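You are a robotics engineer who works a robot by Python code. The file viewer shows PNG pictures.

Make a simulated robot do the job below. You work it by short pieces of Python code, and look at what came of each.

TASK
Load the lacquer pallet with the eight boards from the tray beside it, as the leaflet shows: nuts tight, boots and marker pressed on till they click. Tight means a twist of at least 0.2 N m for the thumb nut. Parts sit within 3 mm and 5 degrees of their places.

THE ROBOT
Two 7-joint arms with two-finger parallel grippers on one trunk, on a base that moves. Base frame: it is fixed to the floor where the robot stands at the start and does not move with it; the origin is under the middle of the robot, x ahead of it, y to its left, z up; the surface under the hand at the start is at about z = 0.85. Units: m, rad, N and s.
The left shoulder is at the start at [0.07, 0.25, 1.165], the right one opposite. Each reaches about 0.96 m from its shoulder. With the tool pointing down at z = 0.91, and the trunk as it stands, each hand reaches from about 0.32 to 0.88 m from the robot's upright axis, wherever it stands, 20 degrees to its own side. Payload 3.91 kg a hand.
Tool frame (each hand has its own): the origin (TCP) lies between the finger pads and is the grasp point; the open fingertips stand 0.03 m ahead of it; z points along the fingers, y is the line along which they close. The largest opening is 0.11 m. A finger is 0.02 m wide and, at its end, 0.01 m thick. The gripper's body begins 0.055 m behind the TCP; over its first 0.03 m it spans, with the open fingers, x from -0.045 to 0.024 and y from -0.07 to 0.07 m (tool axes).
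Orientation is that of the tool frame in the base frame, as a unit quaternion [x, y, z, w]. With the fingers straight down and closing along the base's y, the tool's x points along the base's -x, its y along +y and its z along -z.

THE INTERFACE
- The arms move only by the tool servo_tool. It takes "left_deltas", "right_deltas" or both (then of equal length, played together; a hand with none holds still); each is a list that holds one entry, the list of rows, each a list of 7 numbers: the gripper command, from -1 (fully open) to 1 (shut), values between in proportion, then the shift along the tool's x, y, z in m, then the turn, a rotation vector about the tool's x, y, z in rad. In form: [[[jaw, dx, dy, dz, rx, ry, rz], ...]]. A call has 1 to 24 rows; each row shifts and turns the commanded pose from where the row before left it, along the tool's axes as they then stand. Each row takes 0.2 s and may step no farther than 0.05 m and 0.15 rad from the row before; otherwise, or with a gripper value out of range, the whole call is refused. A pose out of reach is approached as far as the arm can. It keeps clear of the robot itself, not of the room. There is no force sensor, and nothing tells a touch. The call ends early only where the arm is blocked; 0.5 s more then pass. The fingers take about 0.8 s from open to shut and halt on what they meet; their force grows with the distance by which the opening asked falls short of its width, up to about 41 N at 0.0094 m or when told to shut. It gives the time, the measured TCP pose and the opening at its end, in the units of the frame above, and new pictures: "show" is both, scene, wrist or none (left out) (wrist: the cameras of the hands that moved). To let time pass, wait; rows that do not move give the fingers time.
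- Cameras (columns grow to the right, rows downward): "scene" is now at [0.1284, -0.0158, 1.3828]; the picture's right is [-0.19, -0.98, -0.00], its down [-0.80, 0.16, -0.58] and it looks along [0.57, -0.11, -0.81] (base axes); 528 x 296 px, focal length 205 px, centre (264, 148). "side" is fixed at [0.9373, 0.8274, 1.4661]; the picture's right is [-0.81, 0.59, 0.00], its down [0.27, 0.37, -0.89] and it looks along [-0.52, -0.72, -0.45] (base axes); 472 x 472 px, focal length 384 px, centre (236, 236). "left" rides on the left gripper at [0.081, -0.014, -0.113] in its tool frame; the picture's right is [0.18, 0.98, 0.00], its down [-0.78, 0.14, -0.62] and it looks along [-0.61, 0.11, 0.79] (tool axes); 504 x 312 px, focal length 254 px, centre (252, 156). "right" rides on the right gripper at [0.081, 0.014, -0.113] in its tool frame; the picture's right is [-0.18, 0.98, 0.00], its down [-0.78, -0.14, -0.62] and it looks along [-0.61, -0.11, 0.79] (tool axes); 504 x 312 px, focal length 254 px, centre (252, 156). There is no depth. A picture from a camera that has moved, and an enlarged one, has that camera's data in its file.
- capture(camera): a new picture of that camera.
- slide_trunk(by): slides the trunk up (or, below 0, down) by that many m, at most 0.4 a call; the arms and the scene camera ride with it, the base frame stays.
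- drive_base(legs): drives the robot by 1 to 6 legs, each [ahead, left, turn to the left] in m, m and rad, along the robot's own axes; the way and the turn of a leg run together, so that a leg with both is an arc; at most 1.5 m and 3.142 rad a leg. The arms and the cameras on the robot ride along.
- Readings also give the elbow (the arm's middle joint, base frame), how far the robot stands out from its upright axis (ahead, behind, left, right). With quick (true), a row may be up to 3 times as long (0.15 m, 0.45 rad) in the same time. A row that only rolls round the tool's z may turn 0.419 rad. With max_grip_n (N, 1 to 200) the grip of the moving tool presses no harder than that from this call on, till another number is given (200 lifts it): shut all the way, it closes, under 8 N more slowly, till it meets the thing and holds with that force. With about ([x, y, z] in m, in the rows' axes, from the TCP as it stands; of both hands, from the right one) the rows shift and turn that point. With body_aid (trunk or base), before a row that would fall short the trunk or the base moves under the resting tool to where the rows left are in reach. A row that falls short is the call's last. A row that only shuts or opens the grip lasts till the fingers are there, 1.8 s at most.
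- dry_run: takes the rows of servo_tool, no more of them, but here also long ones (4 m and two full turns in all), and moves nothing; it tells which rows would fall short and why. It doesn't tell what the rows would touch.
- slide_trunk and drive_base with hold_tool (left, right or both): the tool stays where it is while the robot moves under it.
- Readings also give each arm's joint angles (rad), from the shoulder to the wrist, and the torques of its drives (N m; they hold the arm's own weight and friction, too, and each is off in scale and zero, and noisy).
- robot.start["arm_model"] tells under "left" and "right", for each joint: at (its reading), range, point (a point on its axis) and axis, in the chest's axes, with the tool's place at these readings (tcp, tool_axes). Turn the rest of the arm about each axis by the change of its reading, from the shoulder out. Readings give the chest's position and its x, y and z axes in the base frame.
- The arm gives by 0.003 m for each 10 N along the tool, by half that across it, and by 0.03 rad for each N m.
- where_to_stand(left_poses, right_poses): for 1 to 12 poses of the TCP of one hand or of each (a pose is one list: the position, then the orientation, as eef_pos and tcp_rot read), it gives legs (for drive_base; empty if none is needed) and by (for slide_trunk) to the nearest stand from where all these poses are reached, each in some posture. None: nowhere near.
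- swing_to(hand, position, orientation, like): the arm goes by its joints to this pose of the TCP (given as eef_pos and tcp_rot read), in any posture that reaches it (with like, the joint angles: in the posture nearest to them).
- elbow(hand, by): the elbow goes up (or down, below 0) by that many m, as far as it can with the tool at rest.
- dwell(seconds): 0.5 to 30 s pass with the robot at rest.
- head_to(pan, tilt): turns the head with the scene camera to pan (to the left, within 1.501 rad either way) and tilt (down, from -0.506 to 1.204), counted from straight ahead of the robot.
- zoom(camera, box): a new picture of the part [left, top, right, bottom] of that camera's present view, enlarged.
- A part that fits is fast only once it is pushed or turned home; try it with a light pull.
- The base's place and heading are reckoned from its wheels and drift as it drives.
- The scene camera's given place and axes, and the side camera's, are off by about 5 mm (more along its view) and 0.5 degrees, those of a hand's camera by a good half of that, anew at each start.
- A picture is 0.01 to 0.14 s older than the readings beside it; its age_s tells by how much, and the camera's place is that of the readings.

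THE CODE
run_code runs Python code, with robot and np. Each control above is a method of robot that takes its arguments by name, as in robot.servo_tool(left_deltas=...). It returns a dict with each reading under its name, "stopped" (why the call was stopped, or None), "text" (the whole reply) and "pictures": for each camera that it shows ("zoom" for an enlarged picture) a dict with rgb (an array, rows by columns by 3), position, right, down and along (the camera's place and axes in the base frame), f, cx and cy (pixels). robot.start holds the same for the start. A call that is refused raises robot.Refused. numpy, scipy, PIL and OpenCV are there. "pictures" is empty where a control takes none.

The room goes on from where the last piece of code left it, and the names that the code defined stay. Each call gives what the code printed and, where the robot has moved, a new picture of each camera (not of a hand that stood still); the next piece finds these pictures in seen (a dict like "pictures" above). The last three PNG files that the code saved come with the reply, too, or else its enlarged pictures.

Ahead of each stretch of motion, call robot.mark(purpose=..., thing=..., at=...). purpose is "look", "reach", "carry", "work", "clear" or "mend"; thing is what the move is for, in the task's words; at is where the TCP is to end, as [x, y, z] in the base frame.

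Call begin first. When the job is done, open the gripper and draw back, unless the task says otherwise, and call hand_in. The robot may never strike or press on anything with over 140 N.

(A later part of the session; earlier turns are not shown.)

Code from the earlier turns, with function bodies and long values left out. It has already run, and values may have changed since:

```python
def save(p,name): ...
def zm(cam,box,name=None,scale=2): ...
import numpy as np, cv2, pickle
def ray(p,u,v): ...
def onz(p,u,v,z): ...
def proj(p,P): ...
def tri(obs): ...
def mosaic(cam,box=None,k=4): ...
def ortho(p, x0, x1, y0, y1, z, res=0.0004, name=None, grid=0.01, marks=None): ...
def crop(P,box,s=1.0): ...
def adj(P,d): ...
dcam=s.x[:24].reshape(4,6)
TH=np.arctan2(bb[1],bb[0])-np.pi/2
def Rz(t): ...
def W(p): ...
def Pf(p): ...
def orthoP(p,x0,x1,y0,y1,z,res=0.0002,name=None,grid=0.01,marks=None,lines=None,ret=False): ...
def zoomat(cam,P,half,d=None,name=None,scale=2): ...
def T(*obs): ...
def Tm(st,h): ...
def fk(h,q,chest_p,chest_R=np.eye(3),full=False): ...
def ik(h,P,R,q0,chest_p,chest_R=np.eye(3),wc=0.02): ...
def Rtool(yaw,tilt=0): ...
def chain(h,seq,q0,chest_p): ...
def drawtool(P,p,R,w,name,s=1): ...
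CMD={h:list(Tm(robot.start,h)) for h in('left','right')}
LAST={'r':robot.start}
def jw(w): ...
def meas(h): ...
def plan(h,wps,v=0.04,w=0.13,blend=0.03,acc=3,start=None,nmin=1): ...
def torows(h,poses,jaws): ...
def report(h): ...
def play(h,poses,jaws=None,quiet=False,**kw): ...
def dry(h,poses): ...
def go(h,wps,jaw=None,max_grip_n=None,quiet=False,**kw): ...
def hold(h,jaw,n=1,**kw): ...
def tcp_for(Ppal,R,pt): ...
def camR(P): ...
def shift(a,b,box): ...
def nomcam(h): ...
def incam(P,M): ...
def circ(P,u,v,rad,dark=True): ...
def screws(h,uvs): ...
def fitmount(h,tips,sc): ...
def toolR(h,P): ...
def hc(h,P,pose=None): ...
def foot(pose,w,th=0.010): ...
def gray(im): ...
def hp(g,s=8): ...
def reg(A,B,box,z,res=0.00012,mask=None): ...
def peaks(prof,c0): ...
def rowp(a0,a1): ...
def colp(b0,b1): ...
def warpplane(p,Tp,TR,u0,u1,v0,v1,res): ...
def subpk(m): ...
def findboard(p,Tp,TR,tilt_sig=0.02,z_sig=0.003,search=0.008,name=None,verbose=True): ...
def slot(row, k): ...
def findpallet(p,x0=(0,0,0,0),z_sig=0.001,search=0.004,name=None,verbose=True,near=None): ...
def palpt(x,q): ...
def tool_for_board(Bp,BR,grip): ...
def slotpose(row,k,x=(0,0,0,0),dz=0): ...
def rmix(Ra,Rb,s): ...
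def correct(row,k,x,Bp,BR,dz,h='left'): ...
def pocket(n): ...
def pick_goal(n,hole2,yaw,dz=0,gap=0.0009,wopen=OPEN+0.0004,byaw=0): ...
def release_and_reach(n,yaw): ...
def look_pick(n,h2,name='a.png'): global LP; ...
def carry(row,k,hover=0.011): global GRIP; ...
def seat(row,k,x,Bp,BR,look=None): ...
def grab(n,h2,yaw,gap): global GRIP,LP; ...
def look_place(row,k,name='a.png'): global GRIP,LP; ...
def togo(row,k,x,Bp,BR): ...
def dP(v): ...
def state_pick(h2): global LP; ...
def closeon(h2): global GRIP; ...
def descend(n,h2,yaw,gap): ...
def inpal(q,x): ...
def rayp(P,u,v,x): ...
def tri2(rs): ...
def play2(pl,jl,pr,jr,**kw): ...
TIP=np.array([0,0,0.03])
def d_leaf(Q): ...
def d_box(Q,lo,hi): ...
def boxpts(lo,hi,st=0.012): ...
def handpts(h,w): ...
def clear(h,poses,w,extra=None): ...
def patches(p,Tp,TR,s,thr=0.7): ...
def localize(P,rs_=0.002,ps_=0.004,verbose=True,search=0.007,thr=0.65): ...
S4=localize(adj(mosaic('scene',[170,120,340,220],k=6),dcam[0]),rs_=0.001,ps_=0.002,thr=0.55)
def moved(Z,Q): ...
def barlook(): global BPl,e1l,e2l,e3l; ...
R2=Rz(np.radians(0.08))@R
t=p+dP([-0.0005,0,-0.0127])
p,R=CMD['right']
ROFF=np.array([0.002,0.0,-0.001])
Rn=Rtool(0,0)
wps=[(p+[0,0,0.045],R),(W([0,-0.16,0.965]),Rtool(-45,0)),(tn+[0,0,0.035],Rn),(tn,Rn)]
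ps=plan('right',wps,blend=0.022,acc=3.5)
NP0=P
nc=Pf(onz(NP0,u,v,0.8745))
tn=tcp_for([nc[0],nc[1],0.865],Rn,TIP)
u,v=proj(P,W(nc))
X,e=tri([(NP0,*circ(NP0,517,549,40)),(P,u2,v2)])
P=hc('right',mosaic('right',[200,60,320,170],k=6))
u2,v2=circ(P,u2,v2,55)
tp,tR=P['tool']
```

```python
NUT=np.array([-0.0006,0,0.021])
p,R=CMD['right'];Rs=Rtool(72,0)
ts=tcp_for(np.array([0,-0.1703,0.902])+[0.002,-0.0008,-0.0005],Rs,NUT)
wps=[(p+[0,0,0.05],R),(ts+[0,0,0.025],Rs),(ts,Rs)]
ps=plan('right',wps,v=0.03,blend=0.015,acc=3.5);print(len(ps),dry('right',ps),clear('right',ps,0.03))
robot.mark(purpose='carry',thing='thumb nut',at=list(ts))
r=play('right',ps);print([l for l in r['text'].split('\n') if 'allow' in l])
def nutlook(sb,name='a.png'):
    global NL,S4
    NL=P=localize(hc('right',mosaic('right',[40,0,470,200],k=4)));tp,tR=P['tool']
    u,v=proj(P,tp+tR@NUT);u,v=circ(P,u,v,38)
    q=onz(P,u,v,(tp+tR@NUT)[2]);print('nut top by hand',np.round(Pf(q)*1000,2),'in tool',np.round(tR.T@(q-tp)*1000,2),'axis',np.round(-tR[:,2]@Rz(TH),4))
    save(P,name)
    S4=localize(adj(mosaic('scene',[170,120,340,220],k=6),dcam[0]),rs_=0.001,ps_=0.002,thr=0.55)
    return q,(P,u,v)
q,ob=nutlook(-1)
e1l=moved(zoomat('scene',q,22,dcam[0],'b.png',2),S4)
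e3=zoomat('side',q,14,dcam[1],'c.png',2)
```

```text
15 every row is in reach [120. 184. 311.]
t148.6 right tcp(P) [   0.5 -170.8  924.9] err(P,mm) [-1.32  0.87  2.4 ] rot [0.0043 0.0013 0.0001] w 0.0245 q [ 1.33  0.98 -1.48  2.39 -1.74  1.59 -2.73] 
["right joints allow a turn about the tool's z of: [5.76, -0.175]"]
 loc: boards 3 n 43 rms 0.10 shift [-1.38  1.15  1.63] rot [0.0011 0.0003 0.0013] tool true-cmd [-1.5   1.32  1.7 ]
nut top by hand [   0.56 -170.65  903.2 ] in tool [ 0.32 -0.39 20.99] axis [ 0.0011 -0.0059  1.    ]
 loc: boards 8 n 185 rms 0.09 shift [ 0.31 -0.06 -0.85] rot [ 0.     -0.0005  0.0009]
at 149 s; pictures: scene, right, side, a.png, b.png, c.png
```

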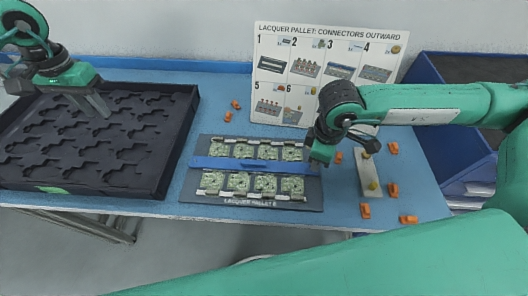

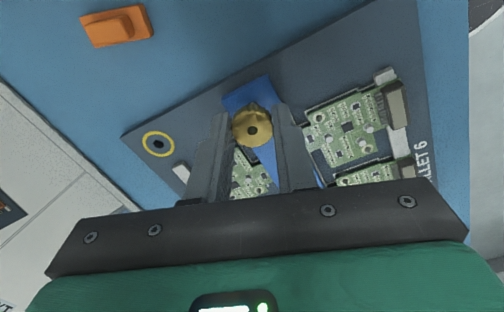

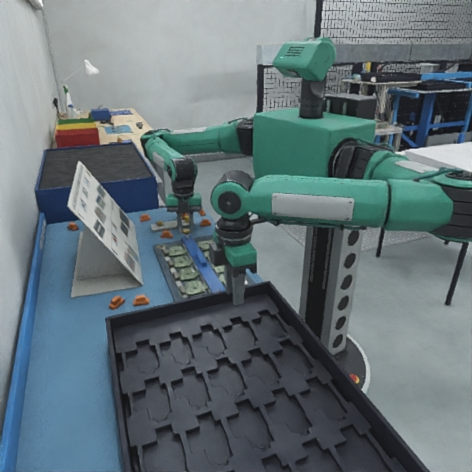

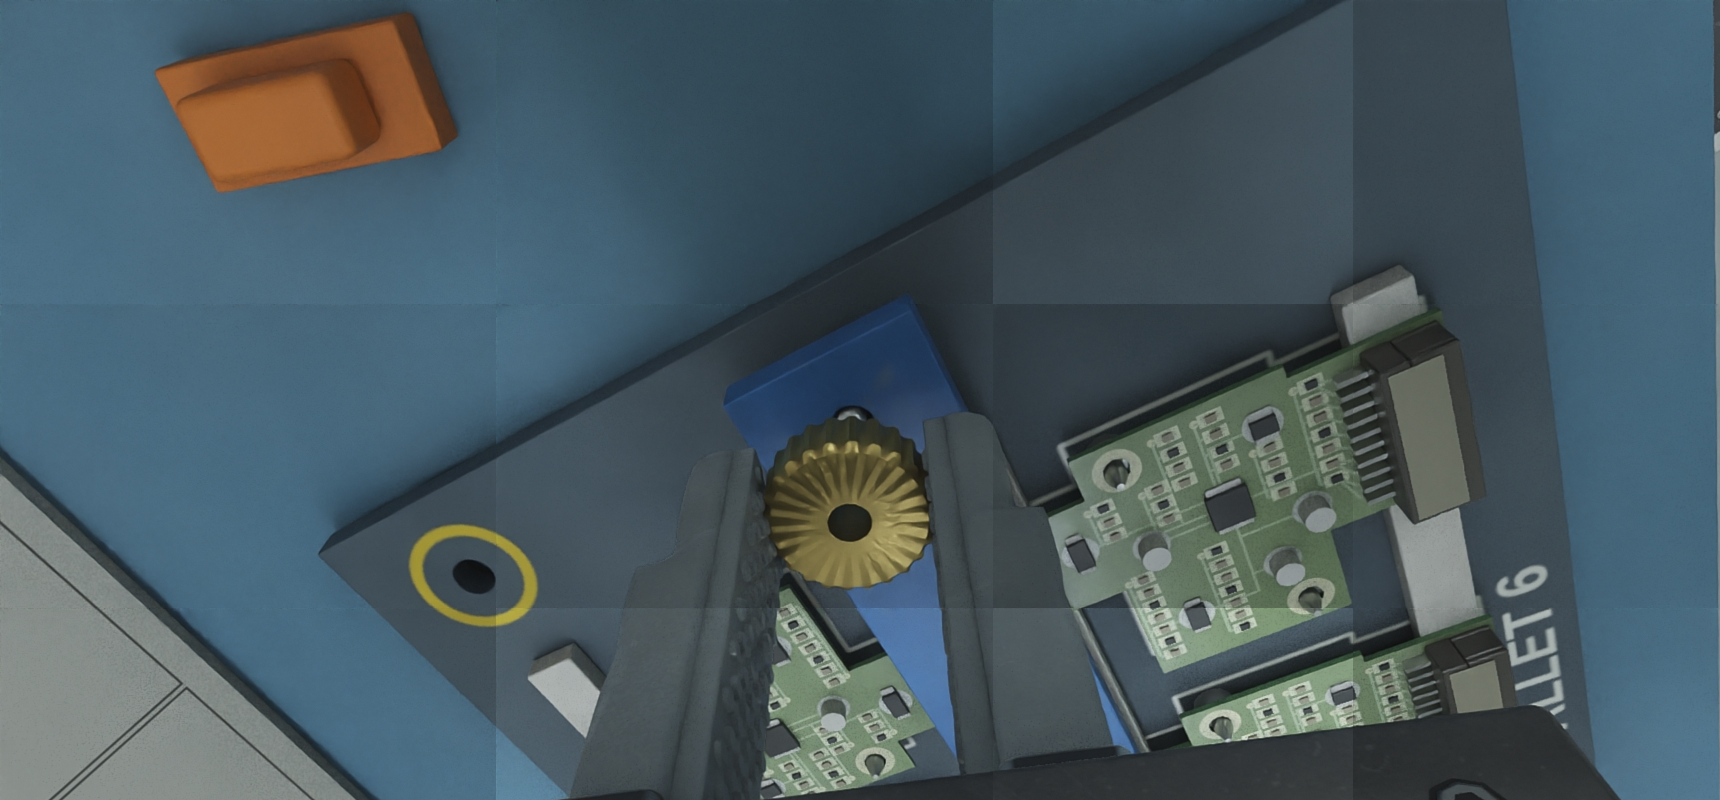

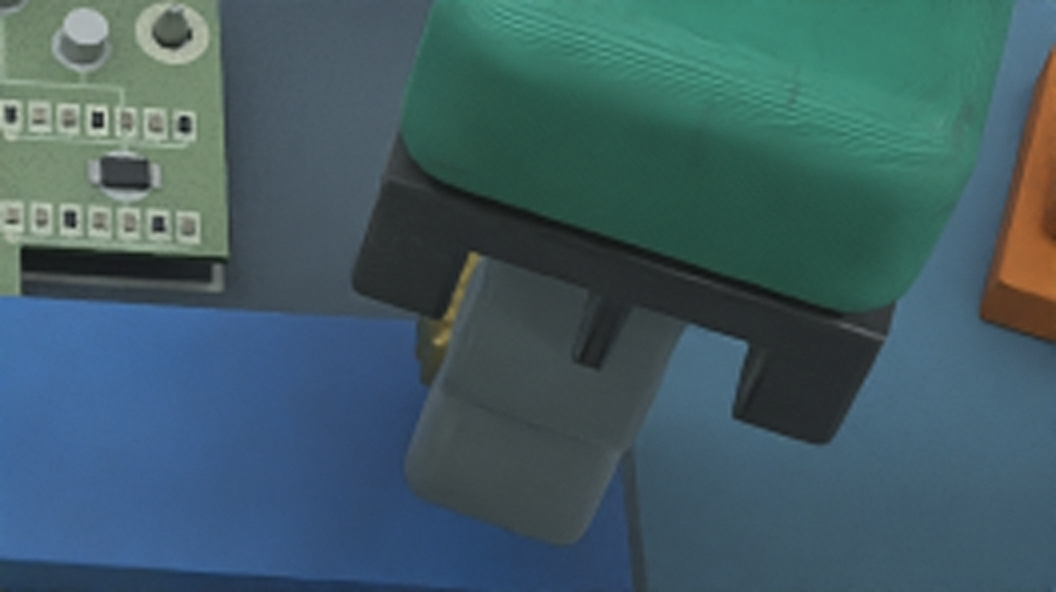

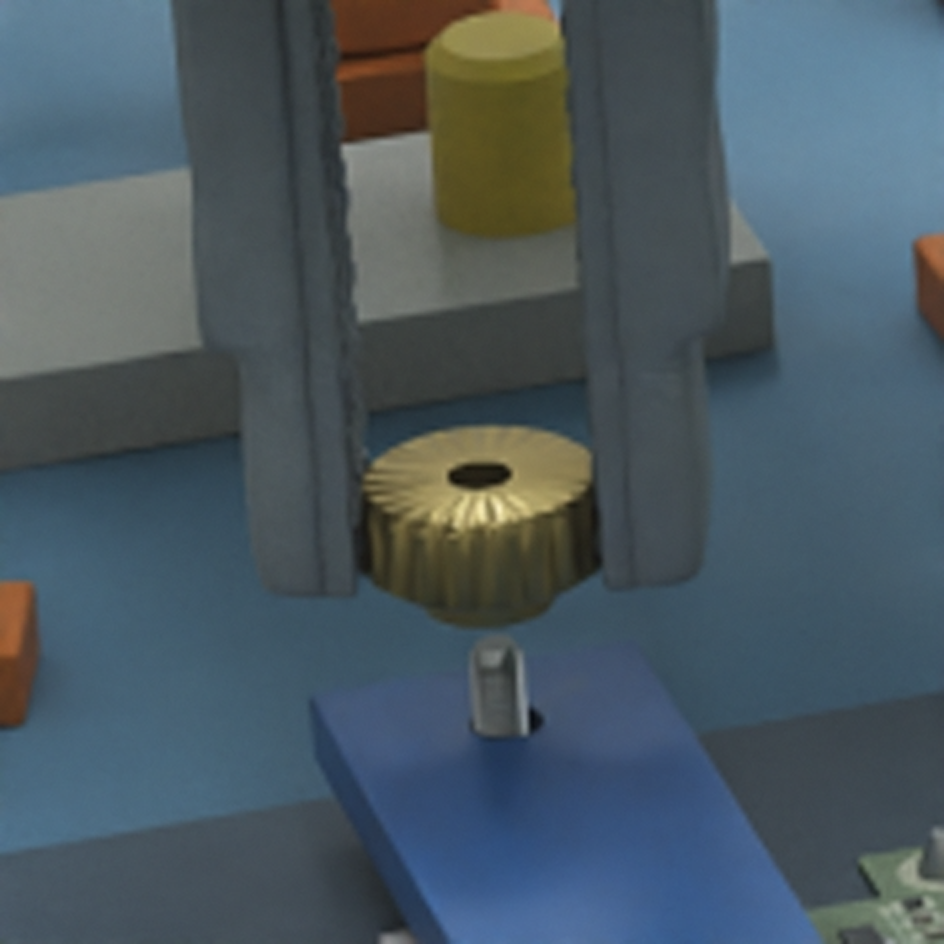

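```python
def sidefix(Z,Pt,u,v):
    """side picture shifted so that the known point Pt falls on (u,v)"""
    Q=dict(Z);a,b=proj(Z,Pt);Q['cx']=Z['cx']+u-a;Q['cy']=Z['cy']+v-b;print('side shift px',u-a,v-b);return Q
Z=sidefix(e3,W([0,-0.1703,0.8838]),496,644)
u,v=circ(Z,479,473,45);print(u,v)
X,e=tri([ob,(Z,479.5,473)]);tp,tR=NL['tool'];print(Pf(X)*1000,e,tR.T@(X-tp)*1000)
print('neck',Pf(onz(Z,489,603,X[2]-0.014))*1000)
print('mhole',Pf(onz(NL,*circ(NL,474,576,32),0.859))*1000)
```

```text
side shift px 3.237687674598874 -0.8019683840062726
479.4844995772415 475.2607251983504
[   0.3685 -170.9405  903.7292] [0.0, 0.0] [ 0.6512 -0.2951 20.4651]
neck [   0.8326 -168.3349  889.7292]
mhole [  89.887  -170.1579  859.    ]
at 149 s; pictures: none, as the robot has not moved
```

```python
NUT=np.array([0.00065,-0.0003,0.0205])
p,R=CMD['right']
t=p+dP([-0.0002,0.0004,-0.0085])
robot.mark(purpose='carry',thing='thumb nut',at=list(t))
go('right',[(p+dP([-0.0002,0.0004,-0.002]),R),(t,R)],v=0.0025,blend=0.001,acc=1.5)
print(LAST['r']['right_joint torques'])
q,ob=nutlook(-1)
e3=zoomat('side',W([0,-0.1703,0.9]),14,dcam[1],'c.png',2)
```

```text
t149.8 right tcp(P) [  -0.4 -170.3  920.3] err(P,mm) [-1.97  0.96  6.3 ] rot [0.0057 0.0027 0.0001] w 0.0245 q [ 1.32  0.98 -1.49  2.39 -1.76  1.58 -2.73] 
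[12.07, 3.83, 3.7, -0.02, -0.35, -0.01, 0.24]
 loc: boards 3 n 36 rms 0.09 shift [-1.97  1.54  4.86] rot [0.001  0.0002 0.0022] tool true-cmd [-2.15  1.73  4.92]
nut top by hand [  -0.59 -169.91  898.42] in tool [ 0.47 -0.12 20.5 ] axis [ 0.0012 -0.0061  1.    ]
 loc: boards 8 n 184 rms 0.09 shift [ 0.35  0.04 -0.91] rot [-0.     -0.0006  0.0009]
at 150 s; pictures: scene, right, side, a.png, c.png
```

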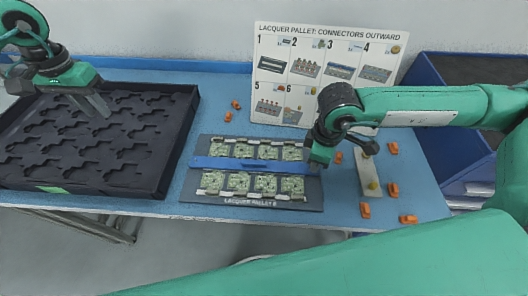

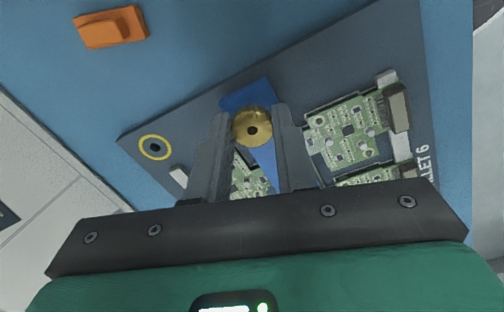

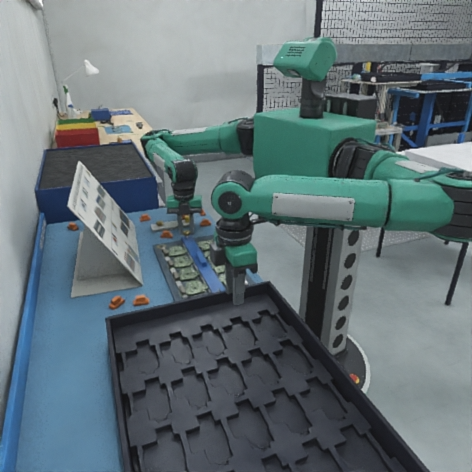

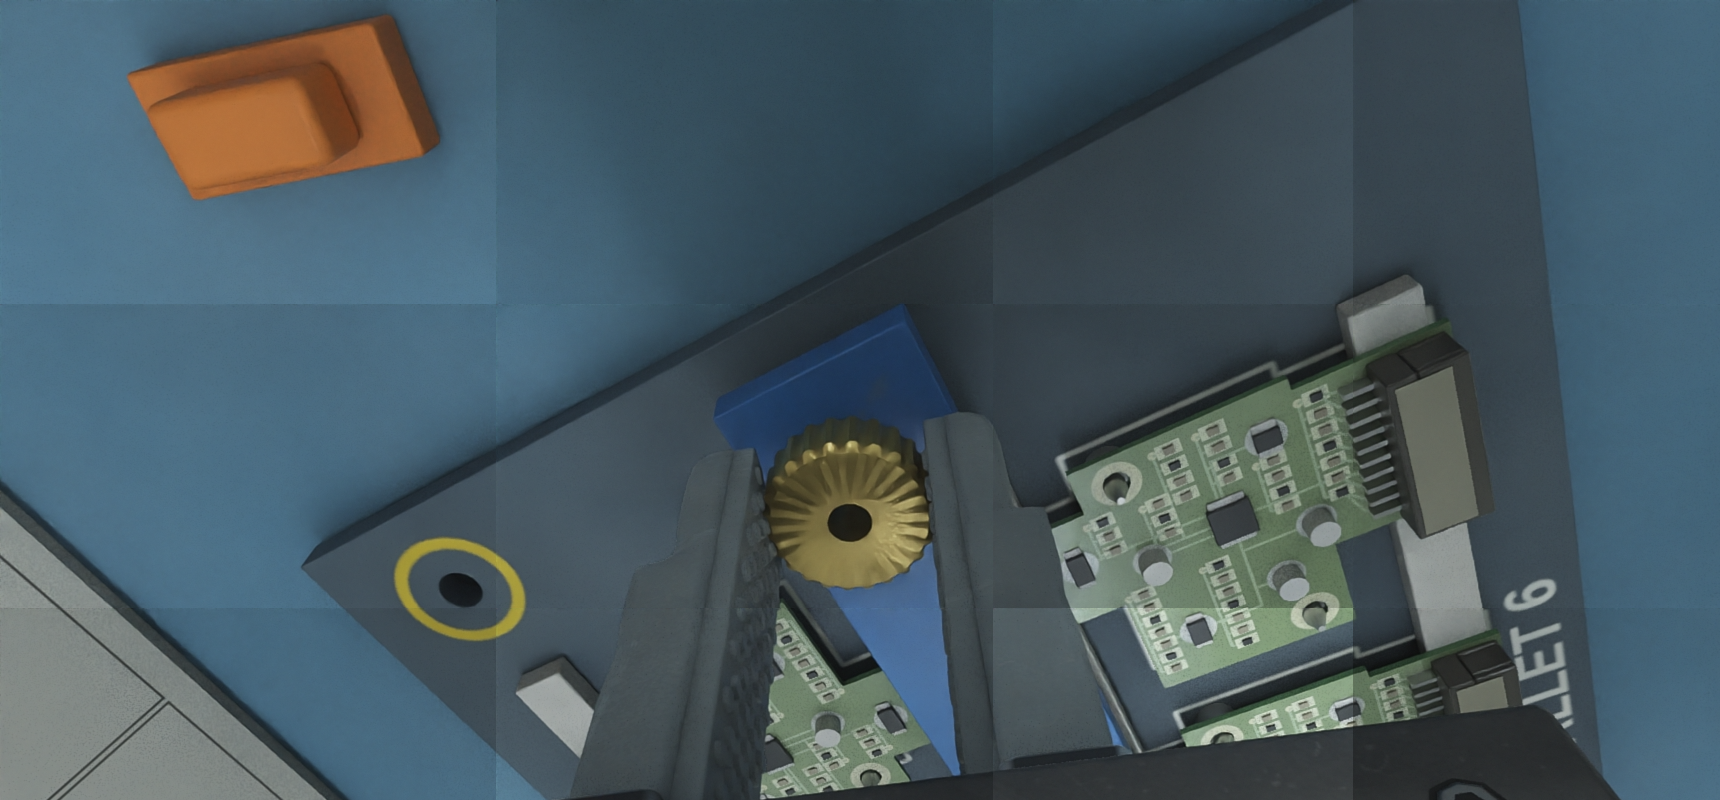

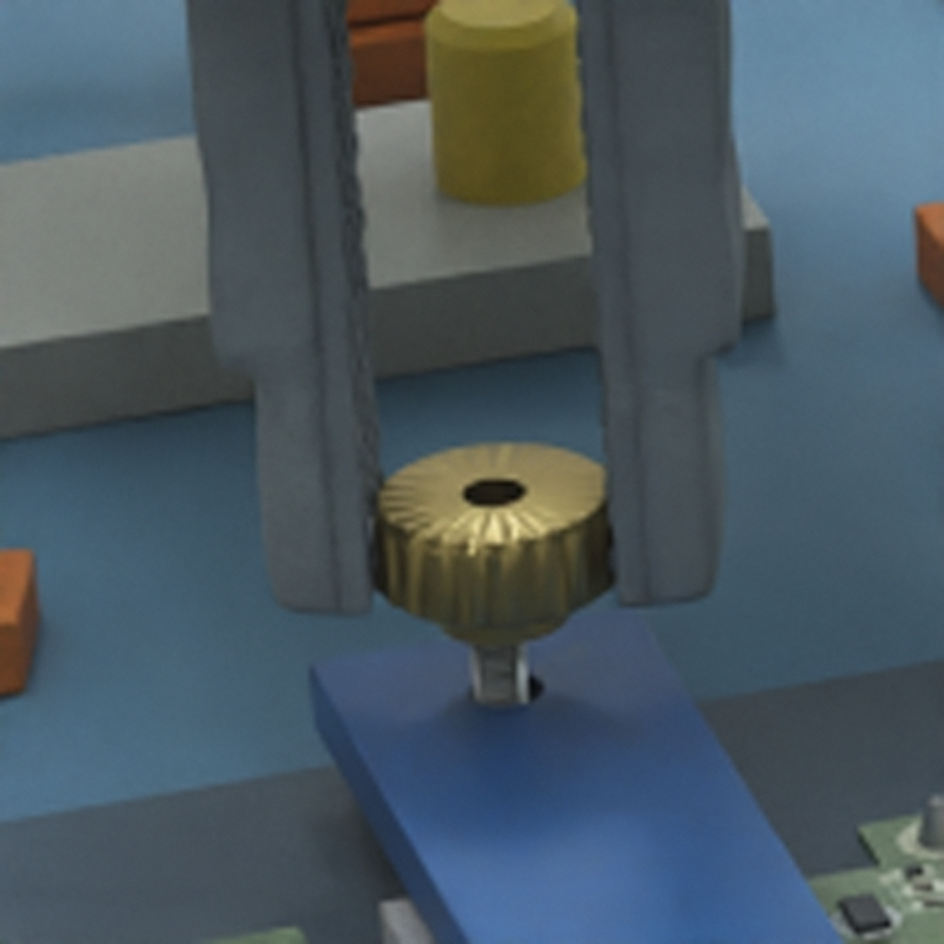

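```python
def rollposes(h,ang,step=0.41,start=None):
    p,R=start if start is not None else CMD[h]
    for n in range(1,40):
        i=np.arange(n);prof=np.minimum(1,np.minimum((i+0.8)/1.6,(n-i-0.3)/1.6))
        if prof.sum()*step>=abs(ang):break
    s=np.cumsum(prof)/prof.sum()*ang
    return [(np.array(p),R@Rz(a)) for a in s]
robot.mark(purpose='work',thing='thumb nut',at=list(CMD['right'][0]))
ps=rollposes('right',5.55,0.36);print(len(ps),dry('right',ps))
r=play('right',ps);print([l for l in r['text'].split('\n') if 'allow' in l],r['right_joint torques'])
q,ob=nutlook(-1)
e3=zoomat('side',W([0,-0.1703,0.9]),14,dcam[1],'c.png',2)
```

```text
17 every row is in reach
t153.6 right tcp(P) [  -0.8 -171.5  916.2] err(P,mm) [-2.39 -0.19  2.2 ] rot [-0.0009 -0.0018  0.0034] w 0.0245 q [ 1.05  0.94 -1.19  2.39 -1.82  1.76  2.78] 
["right joints allow a turn about the tool's z of: [0.175, -5.76]"] [14.92, 5.67, 6.58, 2.57, 0.03, -0.19, 0.26]
 loc: boards 2 n 24 rms 0.08 shift [-1.85  1.07  1.12] rot [ 0.0009 -0.002   0.0012] tool true-cmd [-1.72  1.14  1.15]
nut top by hand [  -0.22 -169.91  894.65] in tool [-0.31  0.09 20.5 ] axis [-0.005  0.001  1.   ]
 loc: boards 8 n 184 rms 0.09 shift [ 0.45 -0.13 -0.67] rot [ 0.0001 -0.0003  0.0012]
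at 154 s; pictures: scene, right, side, a.png, c.png
```

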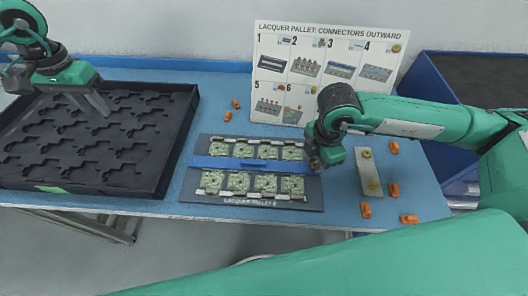

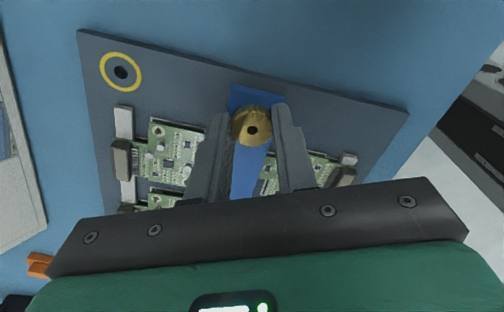

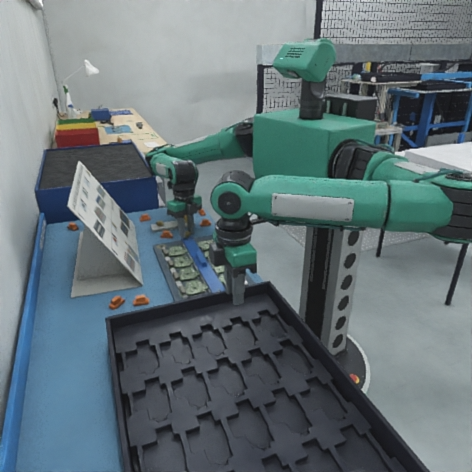

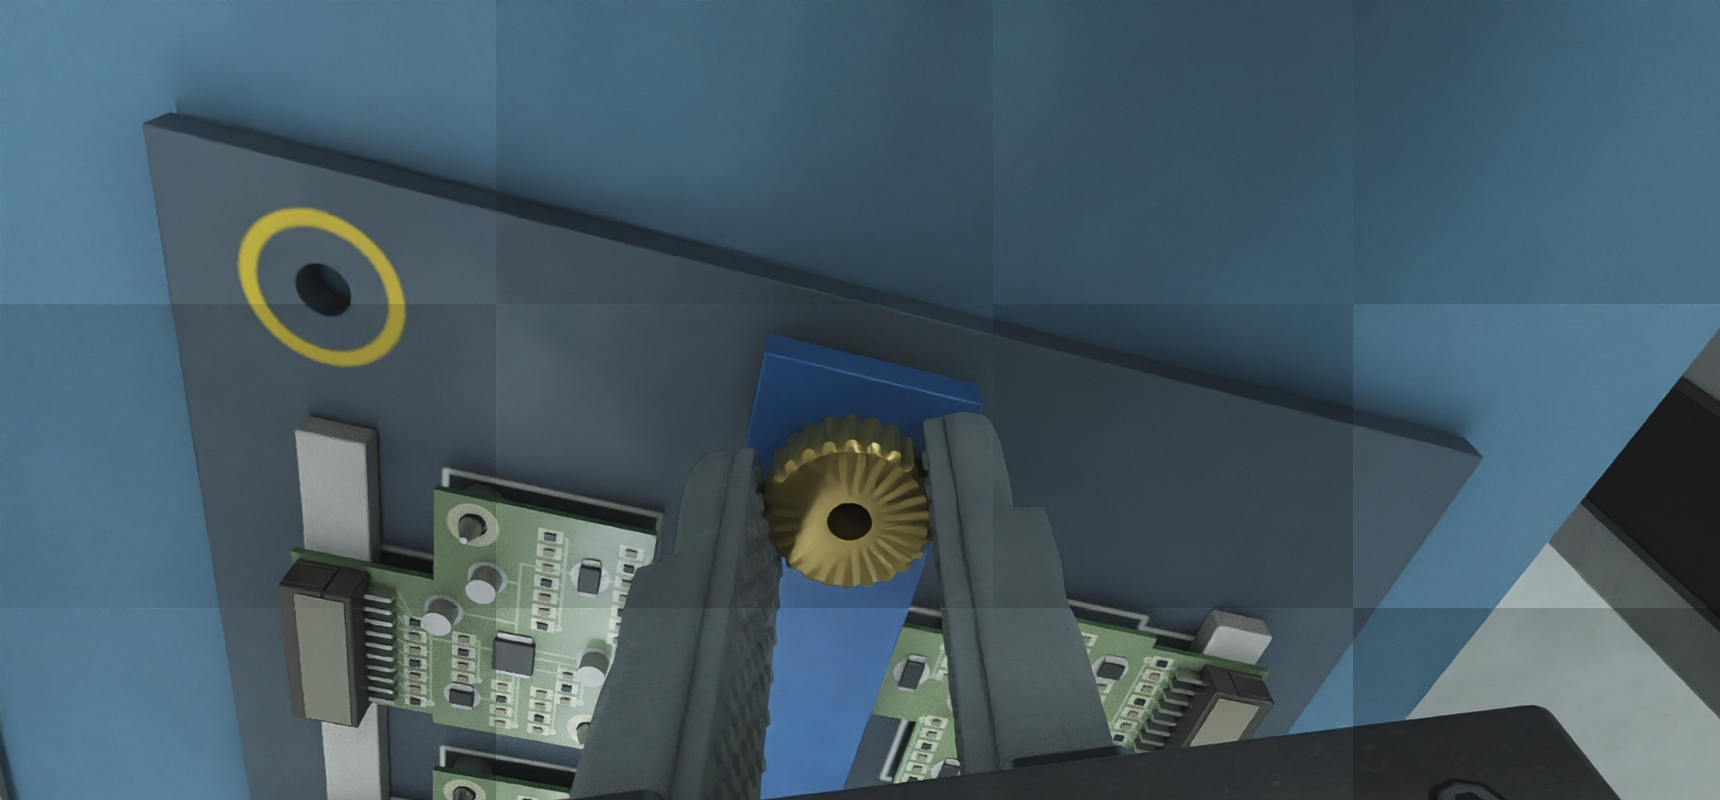

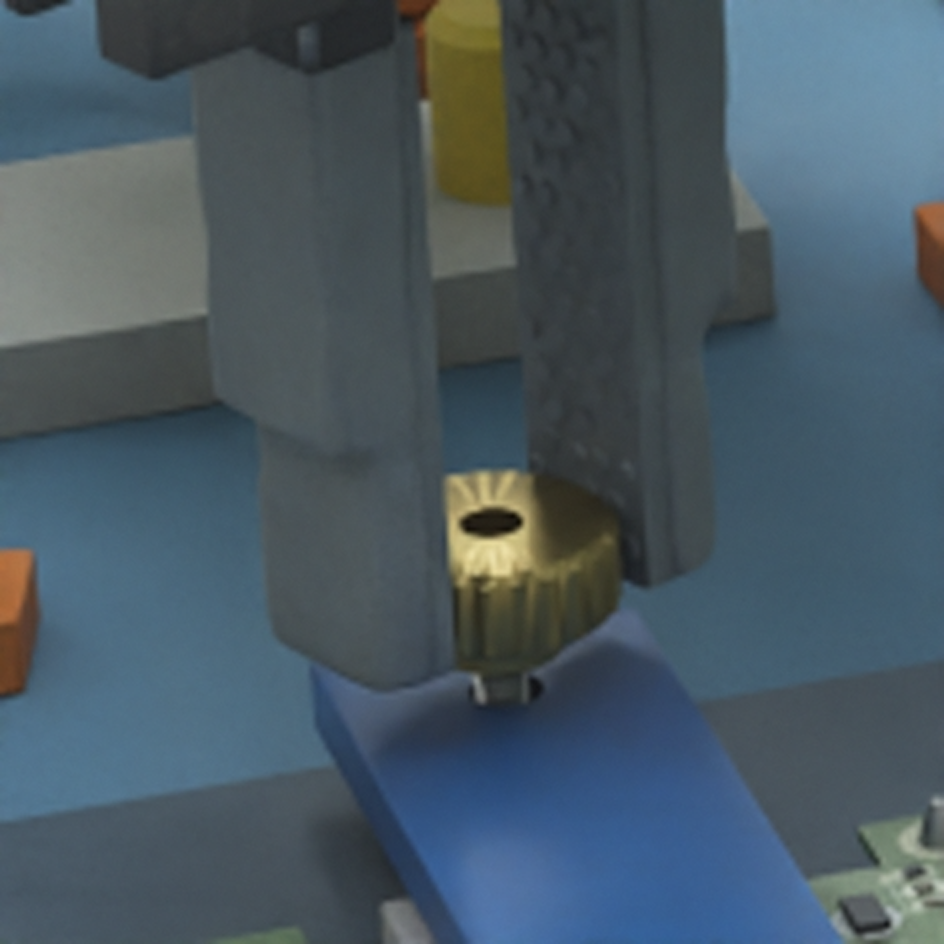

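```python
robot.mark(purpose='work',thing='thumb nut',at=list(CMD['right'][0]))
hold('right',jw(0.034),quiet=True)
ps=rollposes('right',-5.55,0.415)
r=play('right',ps);print([l for l in r['text'].split('\n') if 'allow' in l],r['right_joint torques'])
def nutside(name='c.png',P0=None):
    Z=zoomat('side',W([0,-0.1703,0.9]),14,dcam[1],name,2);return Z
Z=nutside();print(circ(Z,492,523,45))
q,ob=nutlook(-1)
```

```text
t157.5 right tcp(P) [  -1.  -171.8  916.4] err(P,mm) [-2.6  -0.55  2.4 ] rot [0.0029 0.0028 0.0073] w 0.0346 q [ 1.32  0.98 -1.5   2.39 -1.76  1.58 -2.74] 
["right joints allow a turn about the tool's z of: [5.76, -0.175]"] [15.64, 4.04, 6.64, 2.39, 0.11, -0.08, 0.31]
(np.float64(490.8931576454758), np.float64(535.3365894897115))
 loc: boards 3 n 33 rms 0.09 shift [-1.43  0.72  1.1 ] rot [0.0011 0.0001 0.0038] tool true-cmd [-1.71  0.98  1.18]
nut top by hand [  -0.59 -171.8   894.68] in tool [ 1.62 -0.02 20.5 ] axis [ 0.0016 -0.002   1.    ]
 loc: boards 8 n 184 rms 0.10 shift [ 0.48 -0.12 -0.69] rot [ 0.0001 -0.0002  0.0011]
at 158 s; pictures: scene, right, side, c.png, a.png
```

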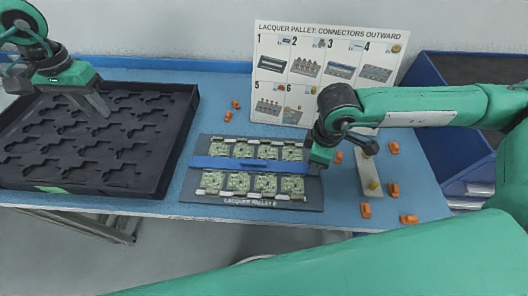

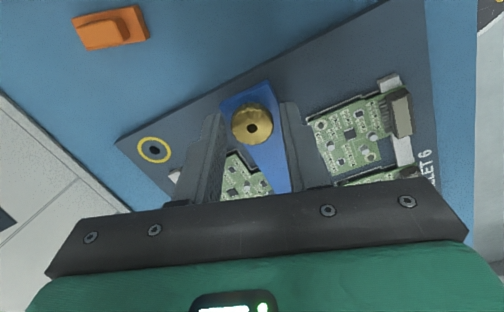

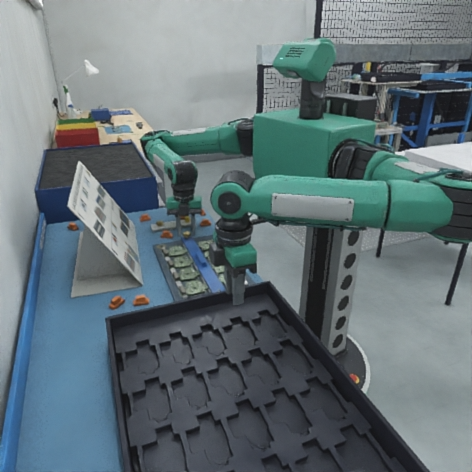

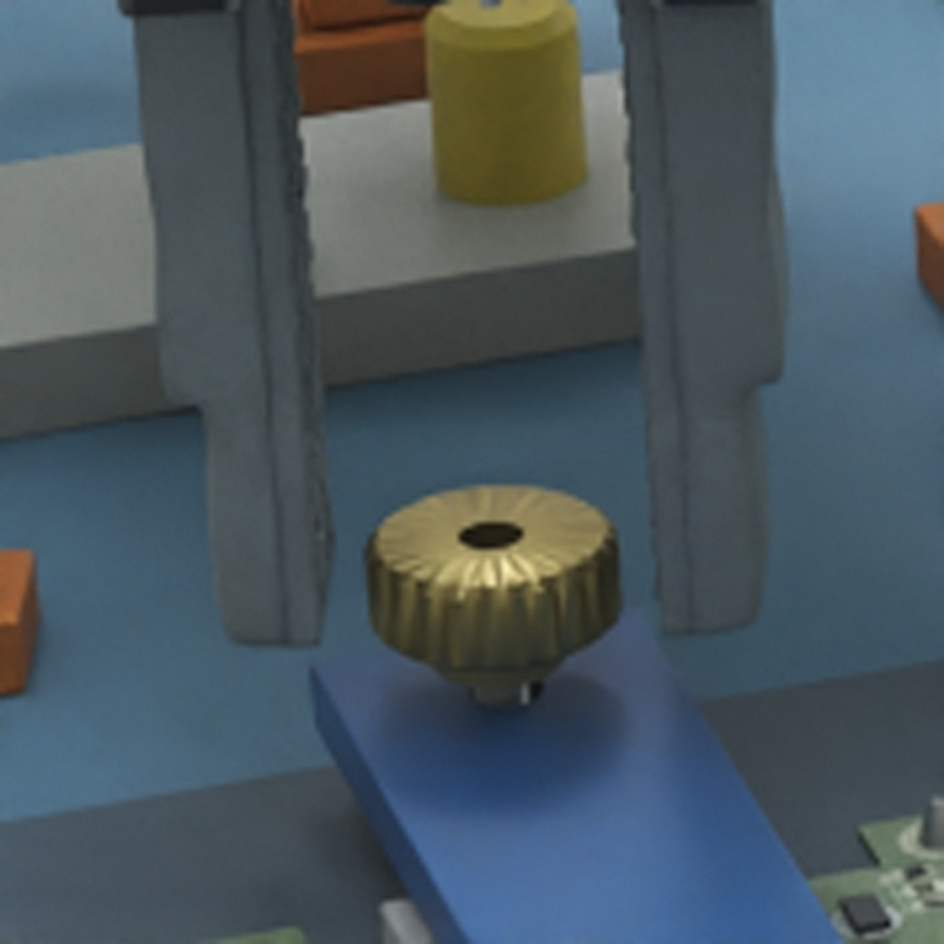

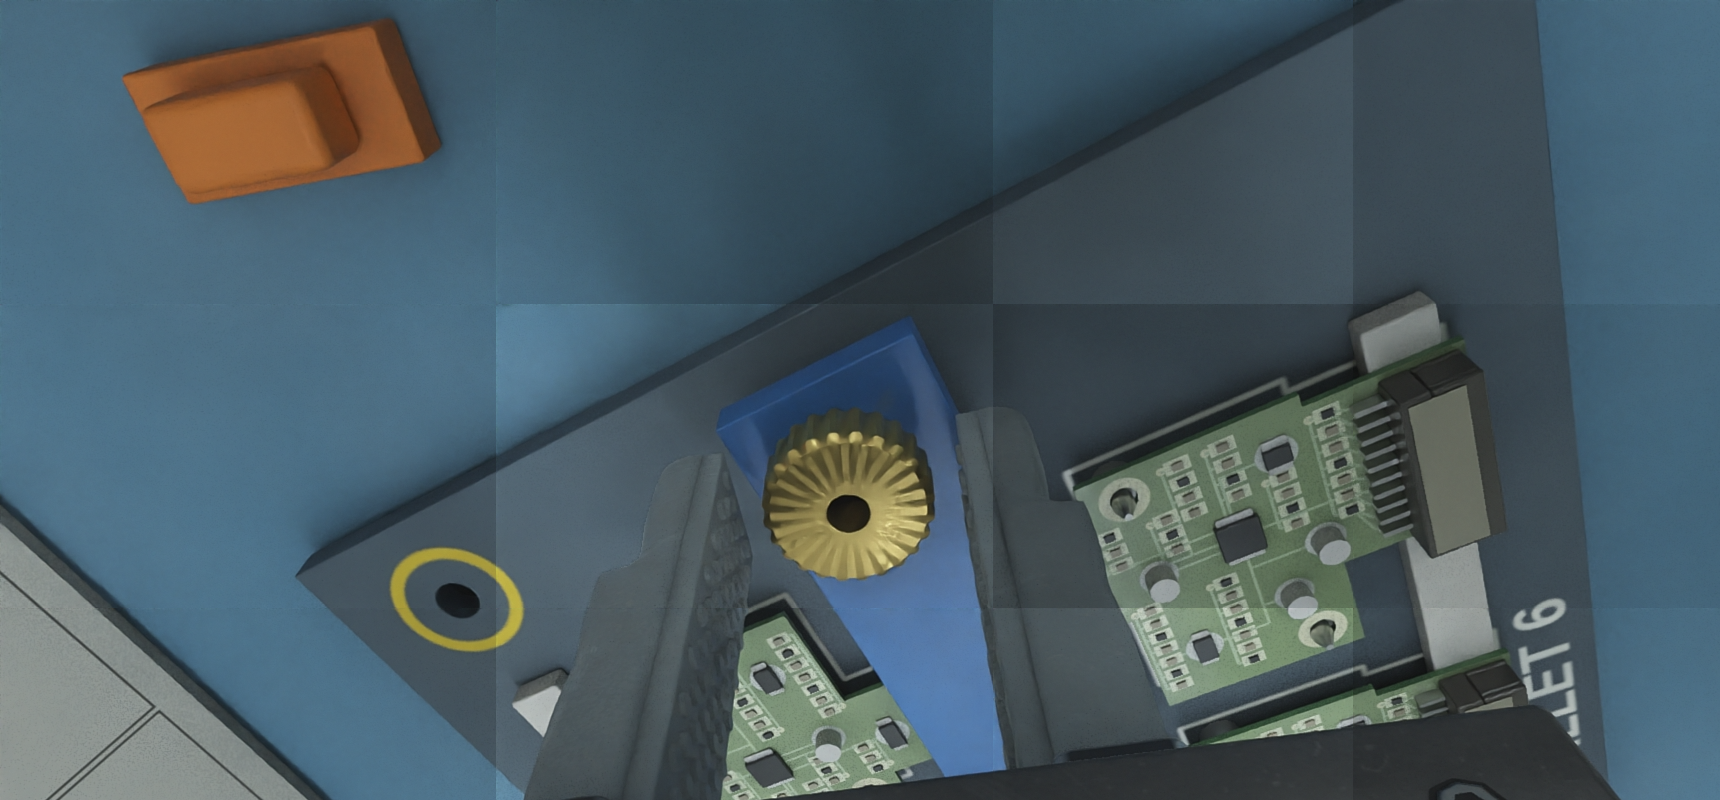

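```python
def nutz(b,name='c.png',guess=None):
    """height of the nut's top, from its bore in the side picture"""
    Z=nutside(name);
    u,v=circ(Z,*(guess or (491,535)),42)
    return 0.8984-(v-492)/8.72/1000,(u,v)
p,R=CMD['right']
robot.mark(purpose='work',thing='thumb nut',at=list(p+[0,0,-0.004]))
go('right',[(p+dP([0.0004,0.0002,-0.0015]),R)],v=0.003,acc=1,quiet=True)
hold('right',1.0,max_grip_n=25,quiet=True)
p,R=CMD['right'];p1=p+[0,0,-0.0028]
ps=[(p1,R)]+rollposes('right',5.55,0.36,start=(p1,R))
r=play('right',ps);print(r['right_joint torques'])
print(nutz(-1,guess=(491,545)))
q,ob=nutlook(-1)
```

```text
t163.2 right tcp(P) [  -1.4 -172.1  914. ] err(P,mm) [-3.46 -0.98  4.3 ] rot [-0.0036  0.0017  0.0019] w 0.0252 q [ 1.02  0.93 -1.16  2.38 -1.83  1.77  2.77] 
[12.54, 5.26, 4.9, 1.73, 0.11, -0.58, 0.33]
(np.float64(0.892522447078361), (np.float64(491.2490002741184), np.float64(543.2522614766918)))
 loc: boards 2 n 21 rms 0.08 shift [-2.26  0.68  3.24] rot [ 0.0011 -0.0019  0.0015] tool true-cmd [-2.16  0.77  3.3 ]
nut top by hand [  -0.2  -170.59  892.5 ] in tool [ 0.2   0.17 20.5 ] axis [-0.0011  0.0019  1.    ]
 loc: boards 8 n 183 rms 0.09 shift [ 0.34 -0.18 -0.75] rot [ 0.0002 -0.0004  0.001 ]
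at 163 s; pictures: scene, right, side, c.png, a.png
```

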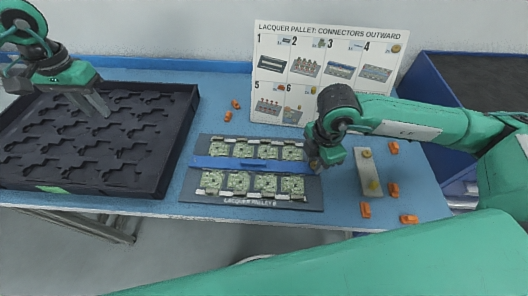

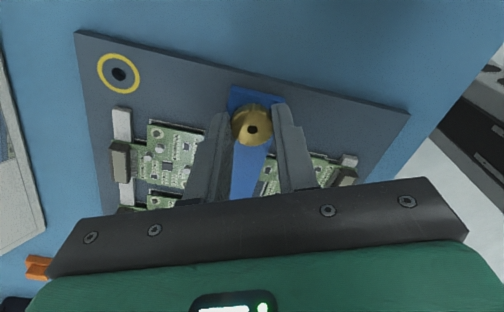

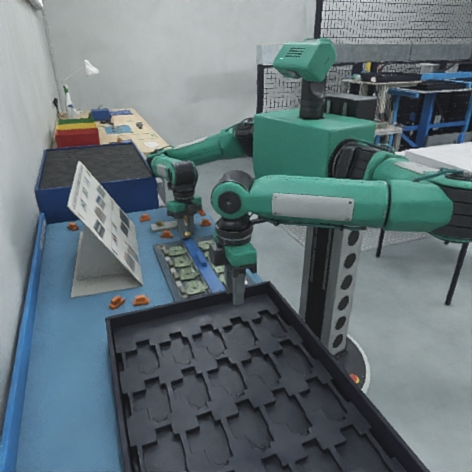

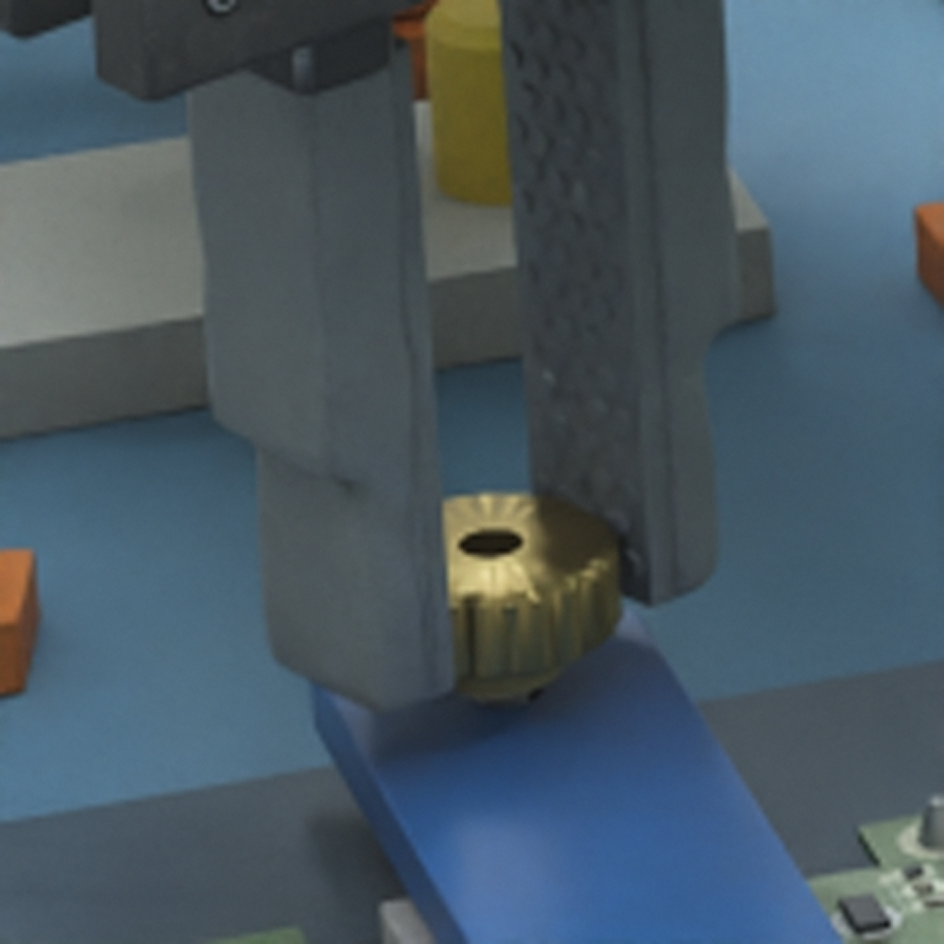

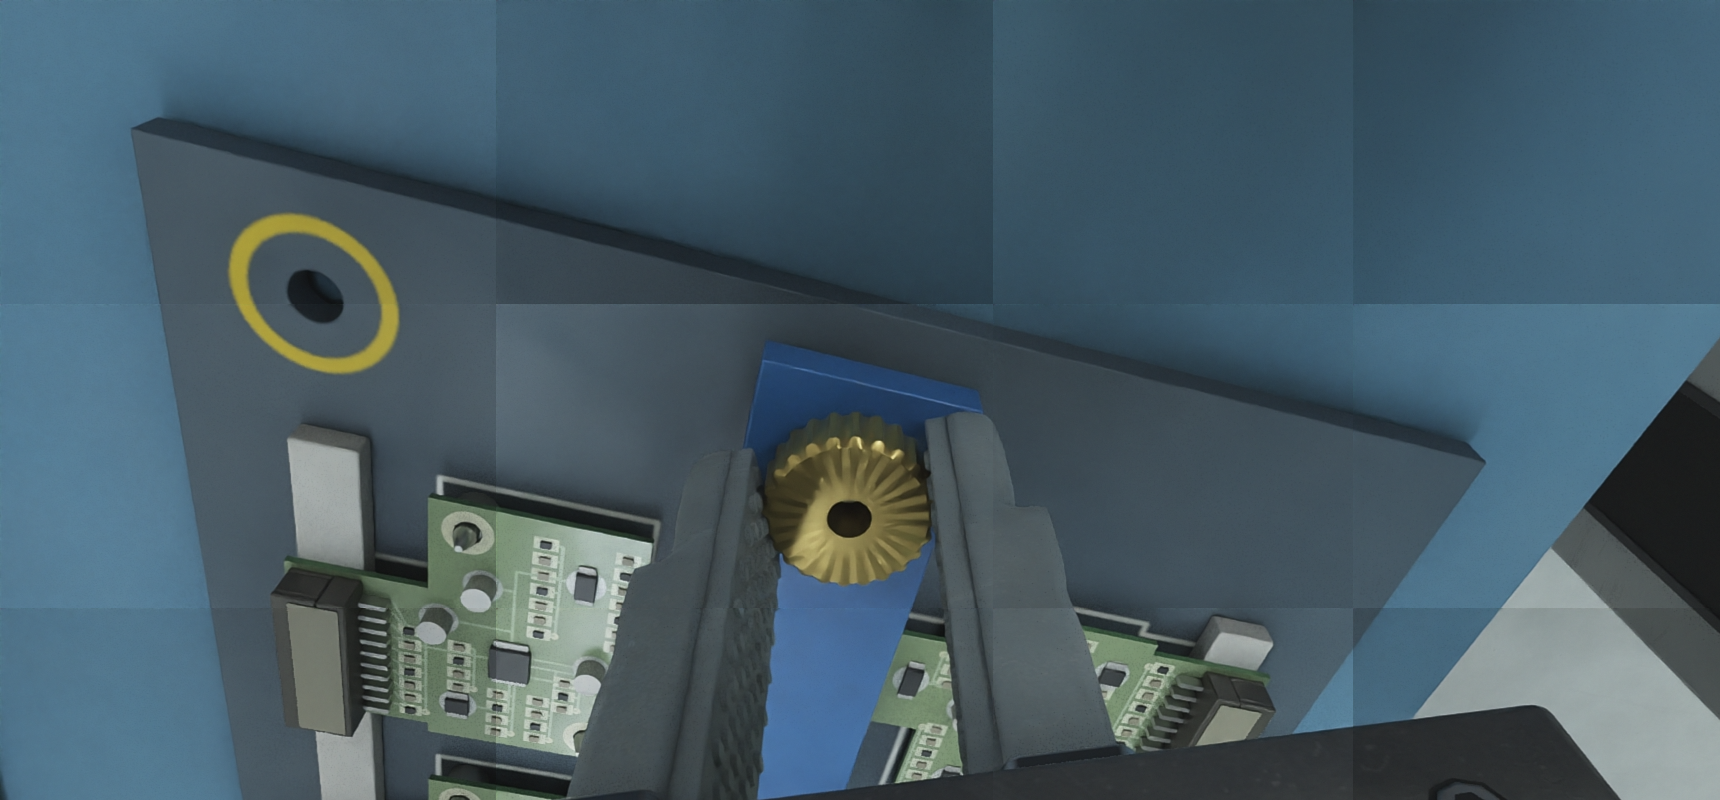

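```python
def stroke(ang,back,dz,grip=16,shift=(0,0),step=0.415):
    hold('right',jw(0.034),quiet=True)
    p,R=CMD['right'];p1=p+dP([shift[0],shift[1],dz])
    ps=rollposes('right',-back,0.415)
    ps=ps+[(p1,ps[-1][1])]
    play('right',ps,quiet=True)
    hold('right',1.0,max_grip_n=grip,quiet=True)
    r=play('right',rollposes('right',ang,step))
    return r
robot.mark(purpose='work',thing='thumb nut',at=list(CMD['right'][0]+[0,0,-0.0015]))
g=(491,551)
for i in range(4):
    r=stroke(5.62,5.62,0.0013 if i==0 else -0.0009)
    z,uv=nutz(-1,guess=g);g=(uv[0],uv[1]+8);print(' nut top',round(z*1000,2),'tau7',r['right_joint torques'][6])
```

```text
t171.8 right tcp(P) [  -0.4 -171.3  913. ] err(P,mm) [-2.43 -0.19  2.  ] rot [-0.0054  0.0026 -0.001 ] w 0.0247 q [ 1.03  0.93 -1.19  2.38 -1.83  1.76  2.78] 
 nut top 891.71 tau7 0.25
t180.6 right tcp(P) [  -0.8 -171.5  910.3] err(P,mm) [-2.79 -0.39  0.2 ] rot [ 0.0028 -0.0035  0.0019] w 0.0247 q [ 1.03  0.94 -1.18  2.39 -1.84  1.75  2.77] 
 nut top 890.91 tau7 0.25
t189.0 right tcp(P) [   0.2 -171.1  911.4] err(P,mm) [-1.85 -0.03  2.2 ] rot [-0.0018  0.0009  0.0019] w 0.0253 q [ 1.02  0.93 -1.18  2.38 -1.84  1.76  2.77] 
 nut top 889.98 tau7 0.25
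t197.4 right tcp(P) [  -1.4 -170.4  909.4] err(P,mm) [-3.39  0.69  1.1 ] rot [0.0027 0.0009 0.0047] w 0.0249 q [ 1.01  0.93 -1.17  2.38 -1.84  1.76  2.77] 
 nut top 889.09 tau7 0.26
at 197 s; pictures: scene, right, side, c.png
```

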